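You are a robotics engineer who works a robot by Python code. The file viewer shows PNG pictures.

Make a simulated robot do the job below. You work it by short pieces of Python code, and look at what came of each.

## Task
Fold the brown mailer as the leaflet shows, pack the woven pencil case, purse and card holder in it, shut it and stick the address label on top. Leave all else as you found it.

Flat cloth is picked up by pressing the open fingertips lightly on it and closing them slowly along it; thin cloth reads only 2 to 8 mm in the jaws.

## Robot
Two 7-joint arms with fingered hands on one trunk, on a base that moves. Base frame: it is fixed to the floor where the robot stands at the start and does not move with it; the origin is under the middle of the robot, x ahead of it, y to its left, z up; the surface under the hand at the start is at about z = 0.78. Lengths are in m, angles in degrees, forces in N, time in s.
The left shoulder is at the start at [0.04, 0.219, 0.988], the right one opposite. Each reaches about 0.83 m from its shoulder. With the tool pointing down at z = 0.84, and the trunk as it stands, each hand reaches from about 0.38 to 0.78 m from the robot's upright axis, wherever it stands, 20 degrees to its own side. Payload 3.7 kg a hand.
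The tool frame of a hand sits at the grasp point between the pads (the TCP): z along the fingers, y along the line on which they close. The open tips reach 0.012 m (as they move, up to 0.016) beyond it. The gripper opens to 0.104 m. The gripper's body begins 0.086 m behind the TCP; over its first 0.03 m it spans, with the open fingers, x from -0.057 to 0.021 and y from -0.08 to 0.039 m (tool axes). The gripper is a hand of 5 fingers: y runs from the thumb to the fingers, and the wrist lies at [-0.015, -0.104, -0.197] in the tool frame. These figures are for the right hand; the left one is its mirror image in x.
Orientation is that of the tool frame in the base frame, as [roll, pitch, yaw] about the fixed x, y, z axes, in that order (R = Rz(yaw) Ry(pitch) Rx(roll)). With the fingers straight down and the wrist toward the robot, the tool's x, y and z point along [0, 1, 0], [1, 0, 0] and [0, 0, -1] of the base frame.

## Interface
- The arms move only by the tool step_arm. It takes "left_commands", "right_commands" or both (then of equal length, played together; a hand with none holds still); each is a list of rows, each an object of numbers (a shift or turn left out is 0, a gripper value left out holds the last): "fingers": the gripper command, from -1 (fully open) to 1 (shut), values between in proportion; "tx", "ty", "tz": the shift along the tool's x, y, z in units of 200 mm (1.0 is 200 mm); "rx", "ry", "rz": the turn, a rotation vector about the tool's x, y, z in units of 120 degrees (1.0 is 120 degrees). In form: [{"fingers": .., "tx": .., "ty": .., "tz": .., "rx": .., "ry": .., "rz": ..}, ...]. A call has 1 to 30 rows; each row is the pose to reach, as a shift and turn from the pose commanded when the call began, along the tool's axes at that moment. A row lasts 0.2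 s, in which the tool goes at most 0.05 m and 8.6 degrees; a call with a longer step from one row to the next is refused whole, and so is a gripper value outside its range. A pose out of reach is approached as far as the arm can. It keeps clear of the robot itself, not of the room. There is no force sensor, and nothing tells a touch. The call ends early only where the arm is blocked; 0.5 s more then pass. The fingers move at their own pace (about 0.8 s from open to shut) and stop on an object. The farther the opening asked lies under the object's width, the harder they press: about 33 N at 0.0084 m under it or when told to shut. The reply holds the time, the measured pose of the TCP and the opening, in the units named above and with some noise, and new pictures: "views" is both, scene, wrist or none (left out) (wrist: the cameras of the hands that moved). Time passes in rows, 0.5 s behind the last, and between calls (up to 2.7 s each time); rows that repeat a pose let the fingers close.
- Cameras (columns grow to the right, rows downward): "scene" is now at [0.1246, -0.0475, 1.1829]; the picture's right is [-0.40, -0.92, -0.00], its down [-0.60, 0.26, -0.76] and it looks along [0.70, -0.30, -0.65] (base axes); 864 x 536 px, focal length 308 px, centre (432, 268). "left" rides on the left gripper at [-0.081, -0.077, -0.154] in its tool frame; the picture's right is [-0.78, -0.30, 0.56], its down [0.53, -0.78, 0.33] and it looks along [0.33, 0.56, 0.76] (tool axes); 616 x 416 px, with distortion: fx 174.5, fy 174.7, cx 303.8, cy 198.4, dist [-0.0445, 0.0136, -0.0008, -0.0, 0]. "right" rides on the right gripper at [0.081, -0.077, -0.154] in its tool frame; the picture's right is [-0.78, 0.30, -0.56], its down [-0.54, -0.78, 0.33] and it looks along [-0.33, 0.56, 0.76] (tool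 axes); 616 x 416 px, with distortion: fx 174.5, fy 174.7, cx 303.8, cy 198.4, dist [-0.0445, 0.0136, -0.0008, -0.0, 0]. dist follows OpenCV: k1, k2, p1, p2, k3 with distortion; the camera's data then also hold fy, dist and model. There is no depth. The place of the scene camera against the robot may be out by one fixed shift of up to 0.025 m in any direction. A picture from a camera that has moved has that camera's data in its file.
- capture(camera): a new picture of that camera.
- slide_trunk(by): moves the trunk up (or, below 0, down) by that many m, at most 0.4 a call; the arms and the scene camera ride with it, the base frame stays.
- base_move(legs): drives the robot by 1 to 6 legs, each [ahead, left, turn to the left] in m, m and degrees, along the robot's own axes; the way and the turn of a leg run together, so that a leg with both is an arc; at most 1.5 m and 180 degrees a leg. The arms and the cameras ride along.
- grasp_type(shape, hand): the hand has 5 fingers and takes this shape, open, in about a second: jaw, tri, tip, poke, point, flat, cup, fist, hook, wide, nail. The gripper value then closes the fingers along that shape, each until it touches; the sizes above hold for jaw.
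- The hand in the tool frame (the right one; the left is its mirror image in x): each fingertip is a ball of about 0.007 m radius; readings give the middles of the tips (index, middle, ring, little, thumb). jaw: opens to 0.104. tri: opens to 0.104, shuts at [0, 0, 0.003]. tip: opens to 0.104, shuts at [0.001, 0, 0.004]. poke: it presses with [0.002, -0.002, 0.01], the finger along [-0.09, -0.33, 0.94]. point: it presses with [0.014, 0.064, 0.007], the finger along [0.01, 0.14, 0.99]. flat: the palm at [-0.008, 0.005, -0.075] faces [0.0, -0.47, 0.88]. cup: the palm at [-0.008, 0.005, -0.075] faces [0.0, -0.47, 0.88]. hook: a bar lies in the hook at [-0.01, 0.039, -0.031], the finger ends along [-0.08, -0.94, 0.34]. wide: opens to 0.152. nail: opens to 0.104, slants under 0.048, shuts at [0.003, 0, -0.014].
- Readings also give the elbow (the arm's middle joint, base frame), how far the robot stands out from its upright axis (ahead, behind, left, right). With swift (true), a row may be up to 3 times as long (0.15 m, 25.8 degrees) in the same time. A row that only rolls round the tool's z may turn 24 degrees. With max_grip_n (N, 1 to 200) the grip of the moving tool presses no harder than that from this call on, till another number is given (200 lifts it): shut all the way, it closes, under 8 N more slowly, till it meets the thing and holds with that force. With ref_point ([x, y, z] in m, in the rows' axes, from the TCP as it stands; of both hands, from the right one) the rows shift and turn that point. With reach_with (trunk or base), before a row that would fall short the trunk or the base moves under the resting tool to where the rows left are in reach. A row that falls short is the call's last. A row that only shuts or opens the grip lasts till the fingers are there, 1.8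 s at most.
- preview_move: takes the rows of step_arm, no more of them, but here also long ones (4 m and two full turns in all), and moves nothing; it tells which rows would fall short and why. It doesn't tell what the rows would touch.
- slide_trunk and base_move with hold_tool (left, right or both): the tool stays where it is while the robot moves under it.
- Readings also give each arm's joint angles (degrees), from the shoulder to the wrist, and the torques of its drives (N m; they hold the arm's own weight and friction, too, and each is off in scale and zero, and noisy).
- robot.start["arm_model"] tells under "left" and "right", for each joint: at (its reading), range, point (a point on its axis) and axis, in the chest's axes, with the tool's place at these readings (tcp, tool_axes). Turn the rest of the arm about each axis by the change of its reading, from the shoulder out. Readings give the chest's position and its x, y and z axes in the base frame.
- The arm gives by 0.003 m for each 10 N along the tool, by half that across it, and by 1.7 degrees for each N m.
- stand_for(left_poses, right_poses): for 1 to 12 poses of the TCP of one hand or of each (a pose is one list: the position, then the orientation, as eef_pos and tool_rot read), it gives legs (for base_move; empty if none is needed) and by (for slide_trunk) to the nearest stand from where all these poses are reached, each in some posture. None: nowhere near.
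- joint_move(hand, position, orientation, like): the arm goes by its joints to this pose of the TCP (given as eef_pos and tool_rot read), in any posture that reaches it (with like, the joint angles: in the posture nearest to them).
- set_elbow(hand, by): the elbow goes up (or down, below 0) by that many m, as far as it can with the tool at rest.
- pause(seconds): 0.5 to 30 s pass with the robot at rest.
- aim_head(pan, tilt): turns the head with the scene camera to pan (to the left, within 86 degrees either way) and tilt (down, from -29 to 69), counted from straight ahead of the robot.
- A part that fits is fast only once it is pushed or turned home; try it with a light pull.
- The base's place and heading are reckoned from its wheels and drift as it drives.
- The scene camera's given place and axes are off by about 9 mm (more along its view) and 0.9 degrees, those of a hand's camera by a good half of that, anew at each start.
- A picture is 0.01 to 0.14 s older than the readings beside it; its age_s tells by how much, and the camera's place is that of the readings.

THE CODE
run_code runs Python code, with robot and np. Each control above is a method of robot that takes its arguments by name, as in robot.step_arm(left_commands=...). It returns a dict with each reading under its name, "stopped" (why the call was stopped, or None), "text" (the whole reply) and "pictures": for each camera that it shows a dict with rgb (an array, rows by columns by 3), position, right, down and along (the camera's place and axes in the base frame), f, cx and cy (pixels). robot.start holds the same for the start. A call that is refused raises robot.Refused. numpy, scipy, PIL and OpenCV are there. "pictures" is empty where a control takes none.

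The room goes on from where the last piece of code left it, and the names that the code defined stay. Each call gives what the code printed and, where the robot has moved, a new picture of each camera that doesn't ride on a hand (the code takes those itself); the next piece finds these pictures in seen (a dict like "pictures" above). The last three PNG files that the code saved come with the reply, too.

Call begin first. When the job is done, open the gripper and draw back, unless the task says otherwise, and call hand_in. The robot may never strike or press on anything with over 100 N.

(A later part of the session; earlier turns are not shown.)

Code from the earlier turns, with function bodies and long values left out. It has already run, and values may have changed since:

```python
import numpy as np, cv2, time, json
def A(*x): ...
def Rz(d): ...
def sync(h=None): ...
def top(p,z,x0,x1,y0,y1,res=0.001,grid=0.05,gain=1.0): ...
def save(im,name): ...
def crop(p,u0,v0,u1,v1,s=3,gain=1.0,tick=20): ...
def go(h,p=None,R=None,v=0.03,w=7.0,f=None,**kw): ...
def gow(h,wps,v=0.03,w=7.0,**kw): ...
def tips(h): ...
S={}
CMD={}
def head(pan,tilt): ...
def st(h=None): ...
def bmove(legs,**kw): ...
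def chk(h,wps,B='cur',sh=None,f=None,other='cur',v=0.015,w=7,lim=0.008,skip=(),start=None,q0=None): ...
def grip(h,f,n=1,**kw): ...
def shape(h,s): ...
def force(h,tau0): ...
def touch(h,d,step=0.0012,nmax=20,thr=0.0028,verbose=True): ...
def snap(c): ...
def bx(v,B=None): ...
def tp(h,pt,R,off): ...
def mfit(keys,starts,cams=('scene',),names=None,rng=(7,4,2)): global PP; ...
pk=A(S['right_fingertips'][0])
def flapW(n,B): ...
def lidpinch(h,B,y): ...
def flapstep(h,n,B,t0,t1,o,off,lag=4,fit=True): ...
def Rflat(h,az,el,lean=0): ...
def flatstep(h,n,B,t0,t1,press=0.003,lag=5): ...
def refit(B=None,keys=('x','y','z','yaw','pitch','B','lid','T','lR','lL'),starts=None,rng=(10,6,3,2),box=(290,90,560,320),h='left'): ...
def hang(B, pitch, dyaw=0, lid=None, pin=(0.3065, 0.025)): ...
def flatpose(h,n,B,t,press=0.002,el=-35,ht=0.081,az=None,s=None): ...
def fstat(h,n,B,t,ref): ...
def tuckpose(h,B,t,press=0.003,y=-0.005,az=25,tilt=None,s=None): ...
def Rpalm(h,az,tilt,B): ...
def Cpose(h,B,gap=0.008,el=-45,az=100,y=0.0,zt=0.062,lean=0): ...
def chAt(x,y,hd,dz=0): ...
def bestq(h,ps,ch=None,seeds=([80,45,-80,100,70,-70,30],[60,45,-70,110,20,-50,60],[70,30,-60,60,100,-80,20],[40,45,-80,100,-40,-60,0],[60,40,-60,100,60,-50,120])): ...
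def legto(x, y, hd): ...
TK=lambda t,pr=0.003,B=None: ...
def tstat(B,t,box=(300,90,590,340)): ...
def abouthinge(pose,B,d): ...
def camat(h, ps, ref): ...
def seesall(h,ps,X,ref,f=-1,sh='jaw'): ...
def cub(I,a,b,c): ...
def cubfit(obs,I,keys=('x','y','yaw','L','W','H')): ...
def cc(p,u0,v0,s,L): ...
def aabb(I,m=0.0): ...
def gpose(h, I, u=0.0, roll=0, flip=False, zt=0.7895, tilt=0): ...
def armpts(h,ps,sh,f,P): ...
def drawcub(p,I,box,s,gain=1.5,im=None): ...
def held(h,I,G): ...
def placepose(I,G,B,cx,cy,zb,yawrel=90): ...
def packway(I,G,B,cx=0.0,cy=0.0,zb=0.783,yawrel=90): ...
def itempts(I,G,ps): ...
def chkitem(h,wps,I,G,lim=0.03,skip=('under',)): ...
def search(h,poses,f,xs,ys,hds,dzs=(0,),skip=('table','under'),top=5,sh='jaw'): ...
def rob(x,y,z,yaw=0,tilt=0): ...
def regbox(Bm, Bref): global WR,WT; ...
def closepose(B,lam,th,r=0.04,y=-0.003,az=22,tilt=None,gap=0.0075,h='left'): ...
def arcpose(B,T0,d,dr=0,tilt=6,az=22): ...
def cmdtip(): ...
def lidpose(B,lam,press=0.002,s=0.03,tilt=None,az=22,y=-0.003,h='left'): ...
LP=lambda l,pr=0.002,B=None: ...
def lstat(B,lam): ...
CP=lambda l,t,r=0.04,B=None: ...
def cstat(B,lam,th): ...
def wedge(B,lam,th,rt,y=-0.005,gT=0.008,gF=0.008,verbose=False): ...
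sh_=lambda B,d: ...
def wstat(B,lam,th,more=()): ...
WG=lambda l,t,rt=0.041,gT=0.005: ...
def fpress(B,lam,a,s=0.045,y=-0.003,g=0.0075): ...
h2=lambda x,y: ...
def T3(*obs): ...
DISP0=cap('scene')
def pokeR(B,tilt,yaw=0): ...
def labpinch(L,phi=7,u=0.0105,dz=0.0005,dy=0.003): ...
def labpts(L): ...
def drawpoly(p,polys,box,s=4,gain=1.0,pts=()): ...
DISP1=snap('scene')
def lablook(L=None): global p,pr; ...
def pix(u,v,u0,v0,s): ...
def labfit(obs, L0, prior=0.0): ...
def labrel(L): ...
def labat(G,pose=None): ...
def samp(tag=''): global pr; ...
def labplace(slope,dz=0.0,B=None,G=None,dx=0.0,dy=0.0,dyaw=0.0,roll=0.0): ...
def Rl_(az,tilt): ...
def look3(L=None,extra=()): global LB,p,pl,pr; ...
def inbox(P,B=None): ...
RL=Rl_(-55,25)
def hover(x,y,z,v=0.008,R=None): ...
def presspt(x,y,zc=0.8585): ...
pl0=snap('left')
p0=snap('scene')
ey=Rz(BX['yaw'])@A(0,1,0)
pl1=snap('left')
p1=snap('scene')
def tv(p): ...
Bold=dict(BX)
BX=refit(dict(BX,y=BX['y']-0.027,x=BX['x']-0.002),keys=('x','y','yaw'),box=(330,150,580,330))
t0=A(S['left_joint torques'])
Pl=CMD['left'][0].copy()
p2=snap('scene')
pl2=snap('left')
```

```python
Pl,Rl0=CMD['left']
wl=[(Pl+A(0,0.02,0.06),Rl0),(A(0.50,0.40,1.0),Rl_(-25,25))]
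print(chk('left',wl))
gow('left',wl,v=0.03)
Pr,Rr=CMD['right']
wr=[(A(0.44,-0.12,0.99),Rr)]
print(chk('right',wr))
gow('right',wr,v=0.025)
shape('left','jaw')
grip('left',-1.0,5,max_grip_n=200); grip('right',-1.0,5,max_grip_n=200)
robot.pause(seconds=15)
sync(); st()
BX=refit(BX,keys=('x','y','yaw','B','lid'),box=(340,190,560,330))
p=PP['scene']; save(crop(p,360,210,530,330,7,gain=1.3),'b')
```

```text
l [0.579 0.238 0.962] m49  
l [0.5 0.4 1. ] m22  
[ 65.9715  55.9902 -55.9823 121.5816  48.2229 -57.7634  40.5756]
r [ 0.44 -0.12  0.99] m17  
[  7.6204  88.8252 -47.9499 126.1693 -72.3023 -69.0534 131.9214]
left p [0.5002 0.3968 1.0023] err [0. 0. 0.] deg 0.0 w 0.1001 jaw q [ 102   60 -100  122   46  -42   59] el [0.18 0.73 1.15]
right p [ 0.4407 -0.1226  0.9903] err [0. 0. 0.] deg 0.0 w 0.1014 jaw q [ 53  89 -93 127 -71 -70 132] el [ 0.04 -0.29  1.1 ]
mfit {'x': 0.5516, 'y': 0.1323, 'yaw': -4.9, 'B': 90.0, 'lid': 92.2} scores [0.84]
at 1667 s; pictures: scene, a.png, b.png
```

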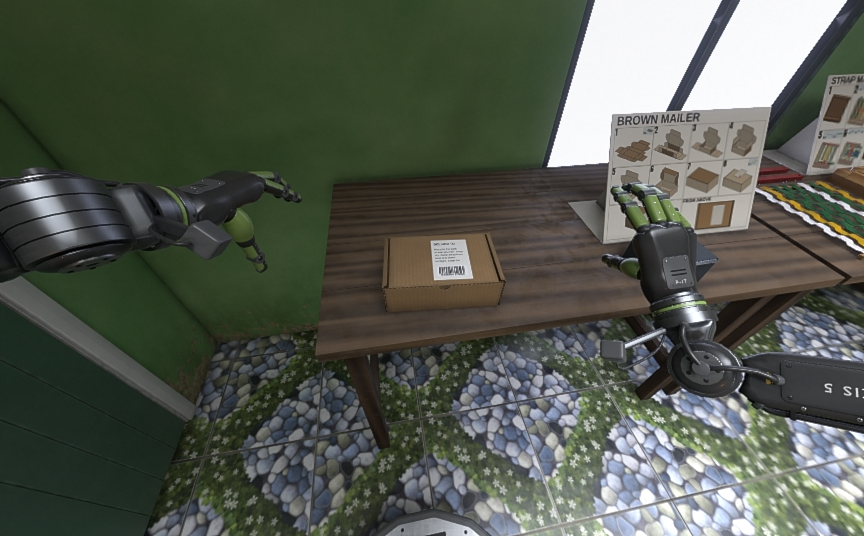

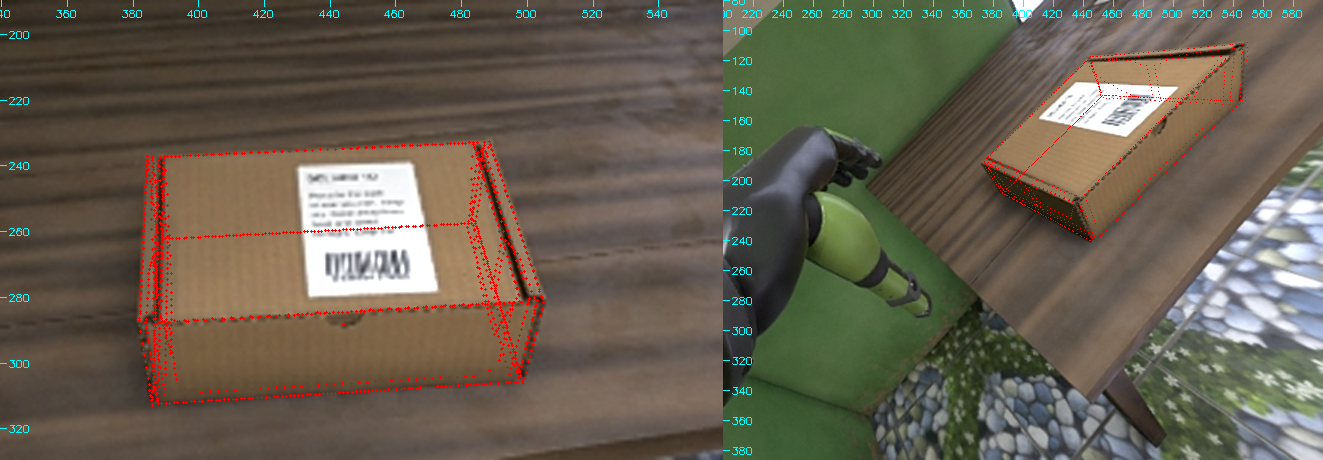

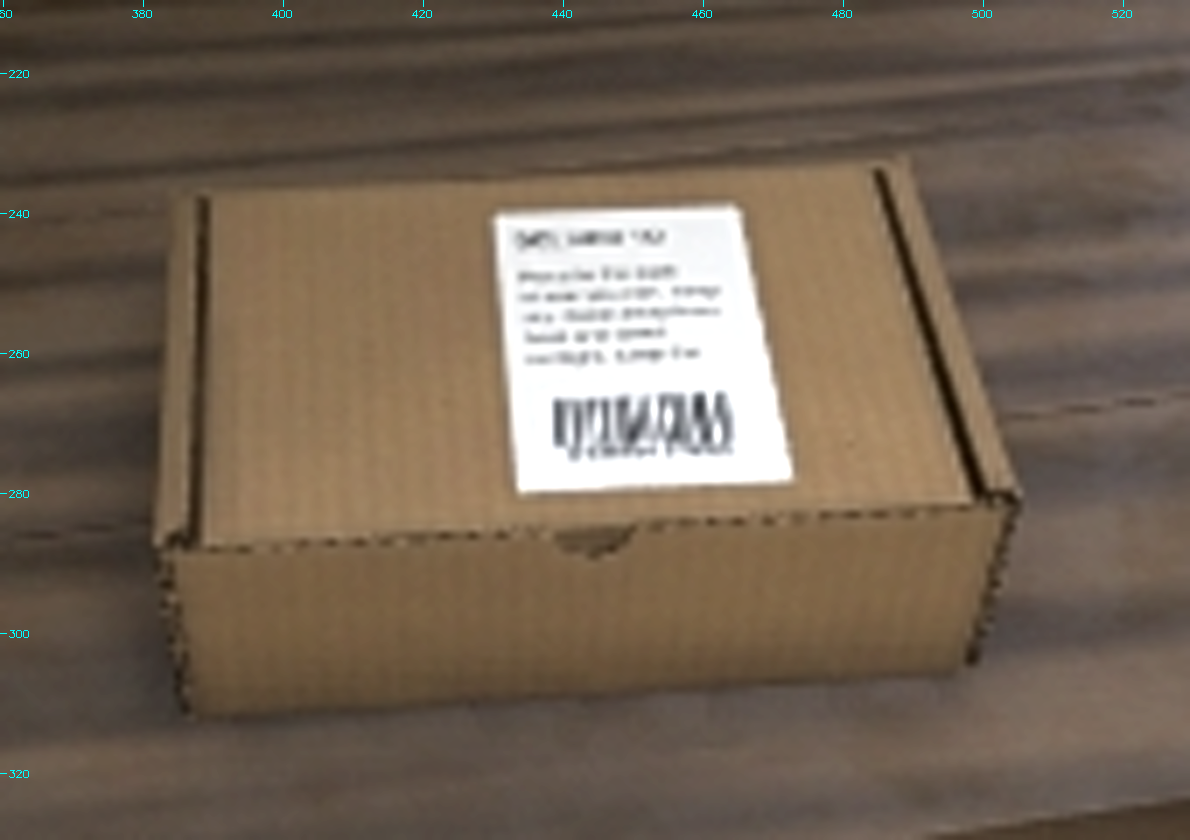

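```python
bmove([[-0.15,0,0]])
head(-25,38)
p=snap('scene')
def tv2(p): return np.array(top(p,0.852,0.40,0.80,-0.75,-0.25,res=0.001,grid=0.05))
save(np.hstack([tv2(DISP0),tv2(DISP1),tv2(p)]),'b')
st()
```

```text
base [-0.1797  0.2438  0.    ] 0.3771189845079325
left p [0.3493 0.3936 1.0005] err [ 2.   1.2 -1.3] deg 0.1 w 0.1001 jaw q [ 102   60 -100  122   46  -42   59] el [0.03 0.73 1.15]
right p [ 0.2875 -0.1248  0.9907] err [ 1.2  0.3 -0.9] deg 0.1 w 0.1014 jaw q [ 53  89 -93 127 -71 -70 131] el [-0.12 -0.29  1.1 ]
at 1670 s; pictures: scene, b.png
```

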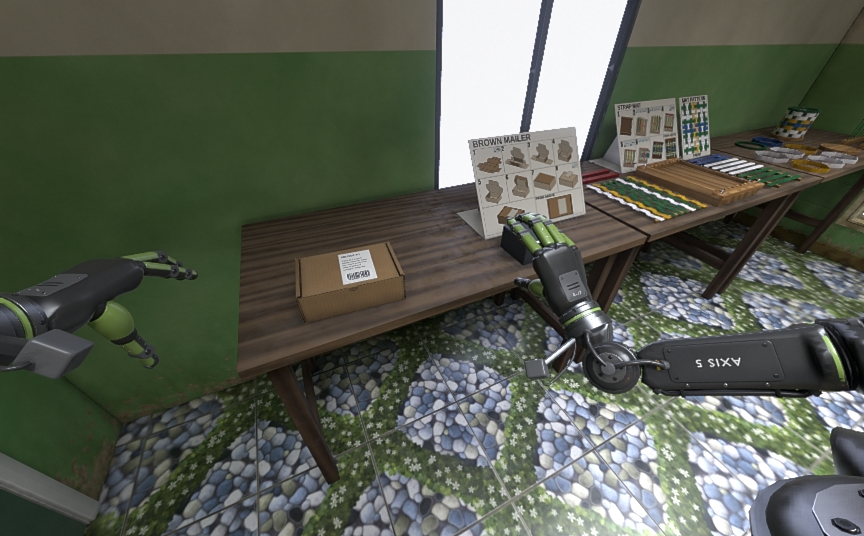

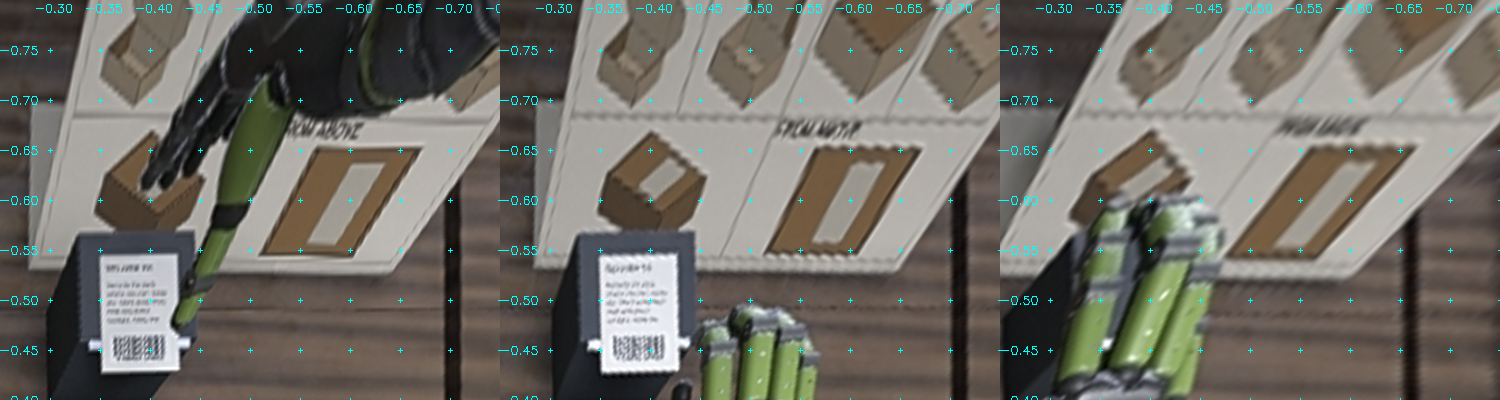

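```python
save(np.hstack([tv2(DISP1),tv2(p2)]),'b')
```

```text
at 1670 s; pictures: b.png
```

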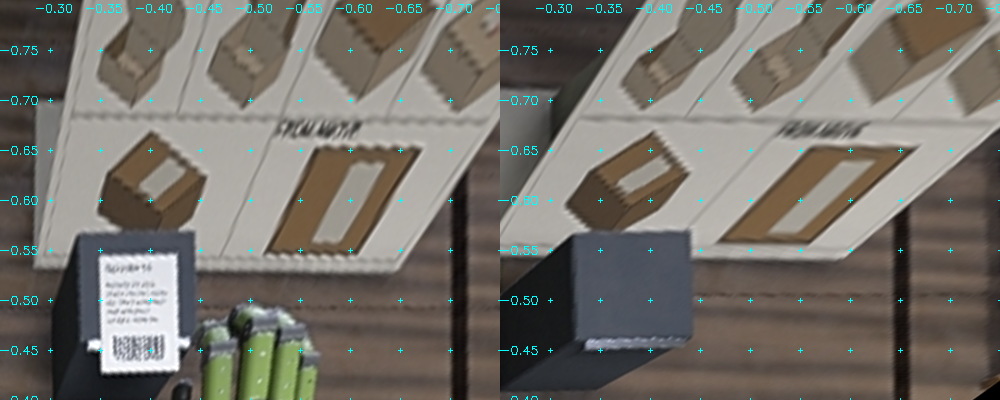

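Request:
hand_in()

```text
Handed in.
```

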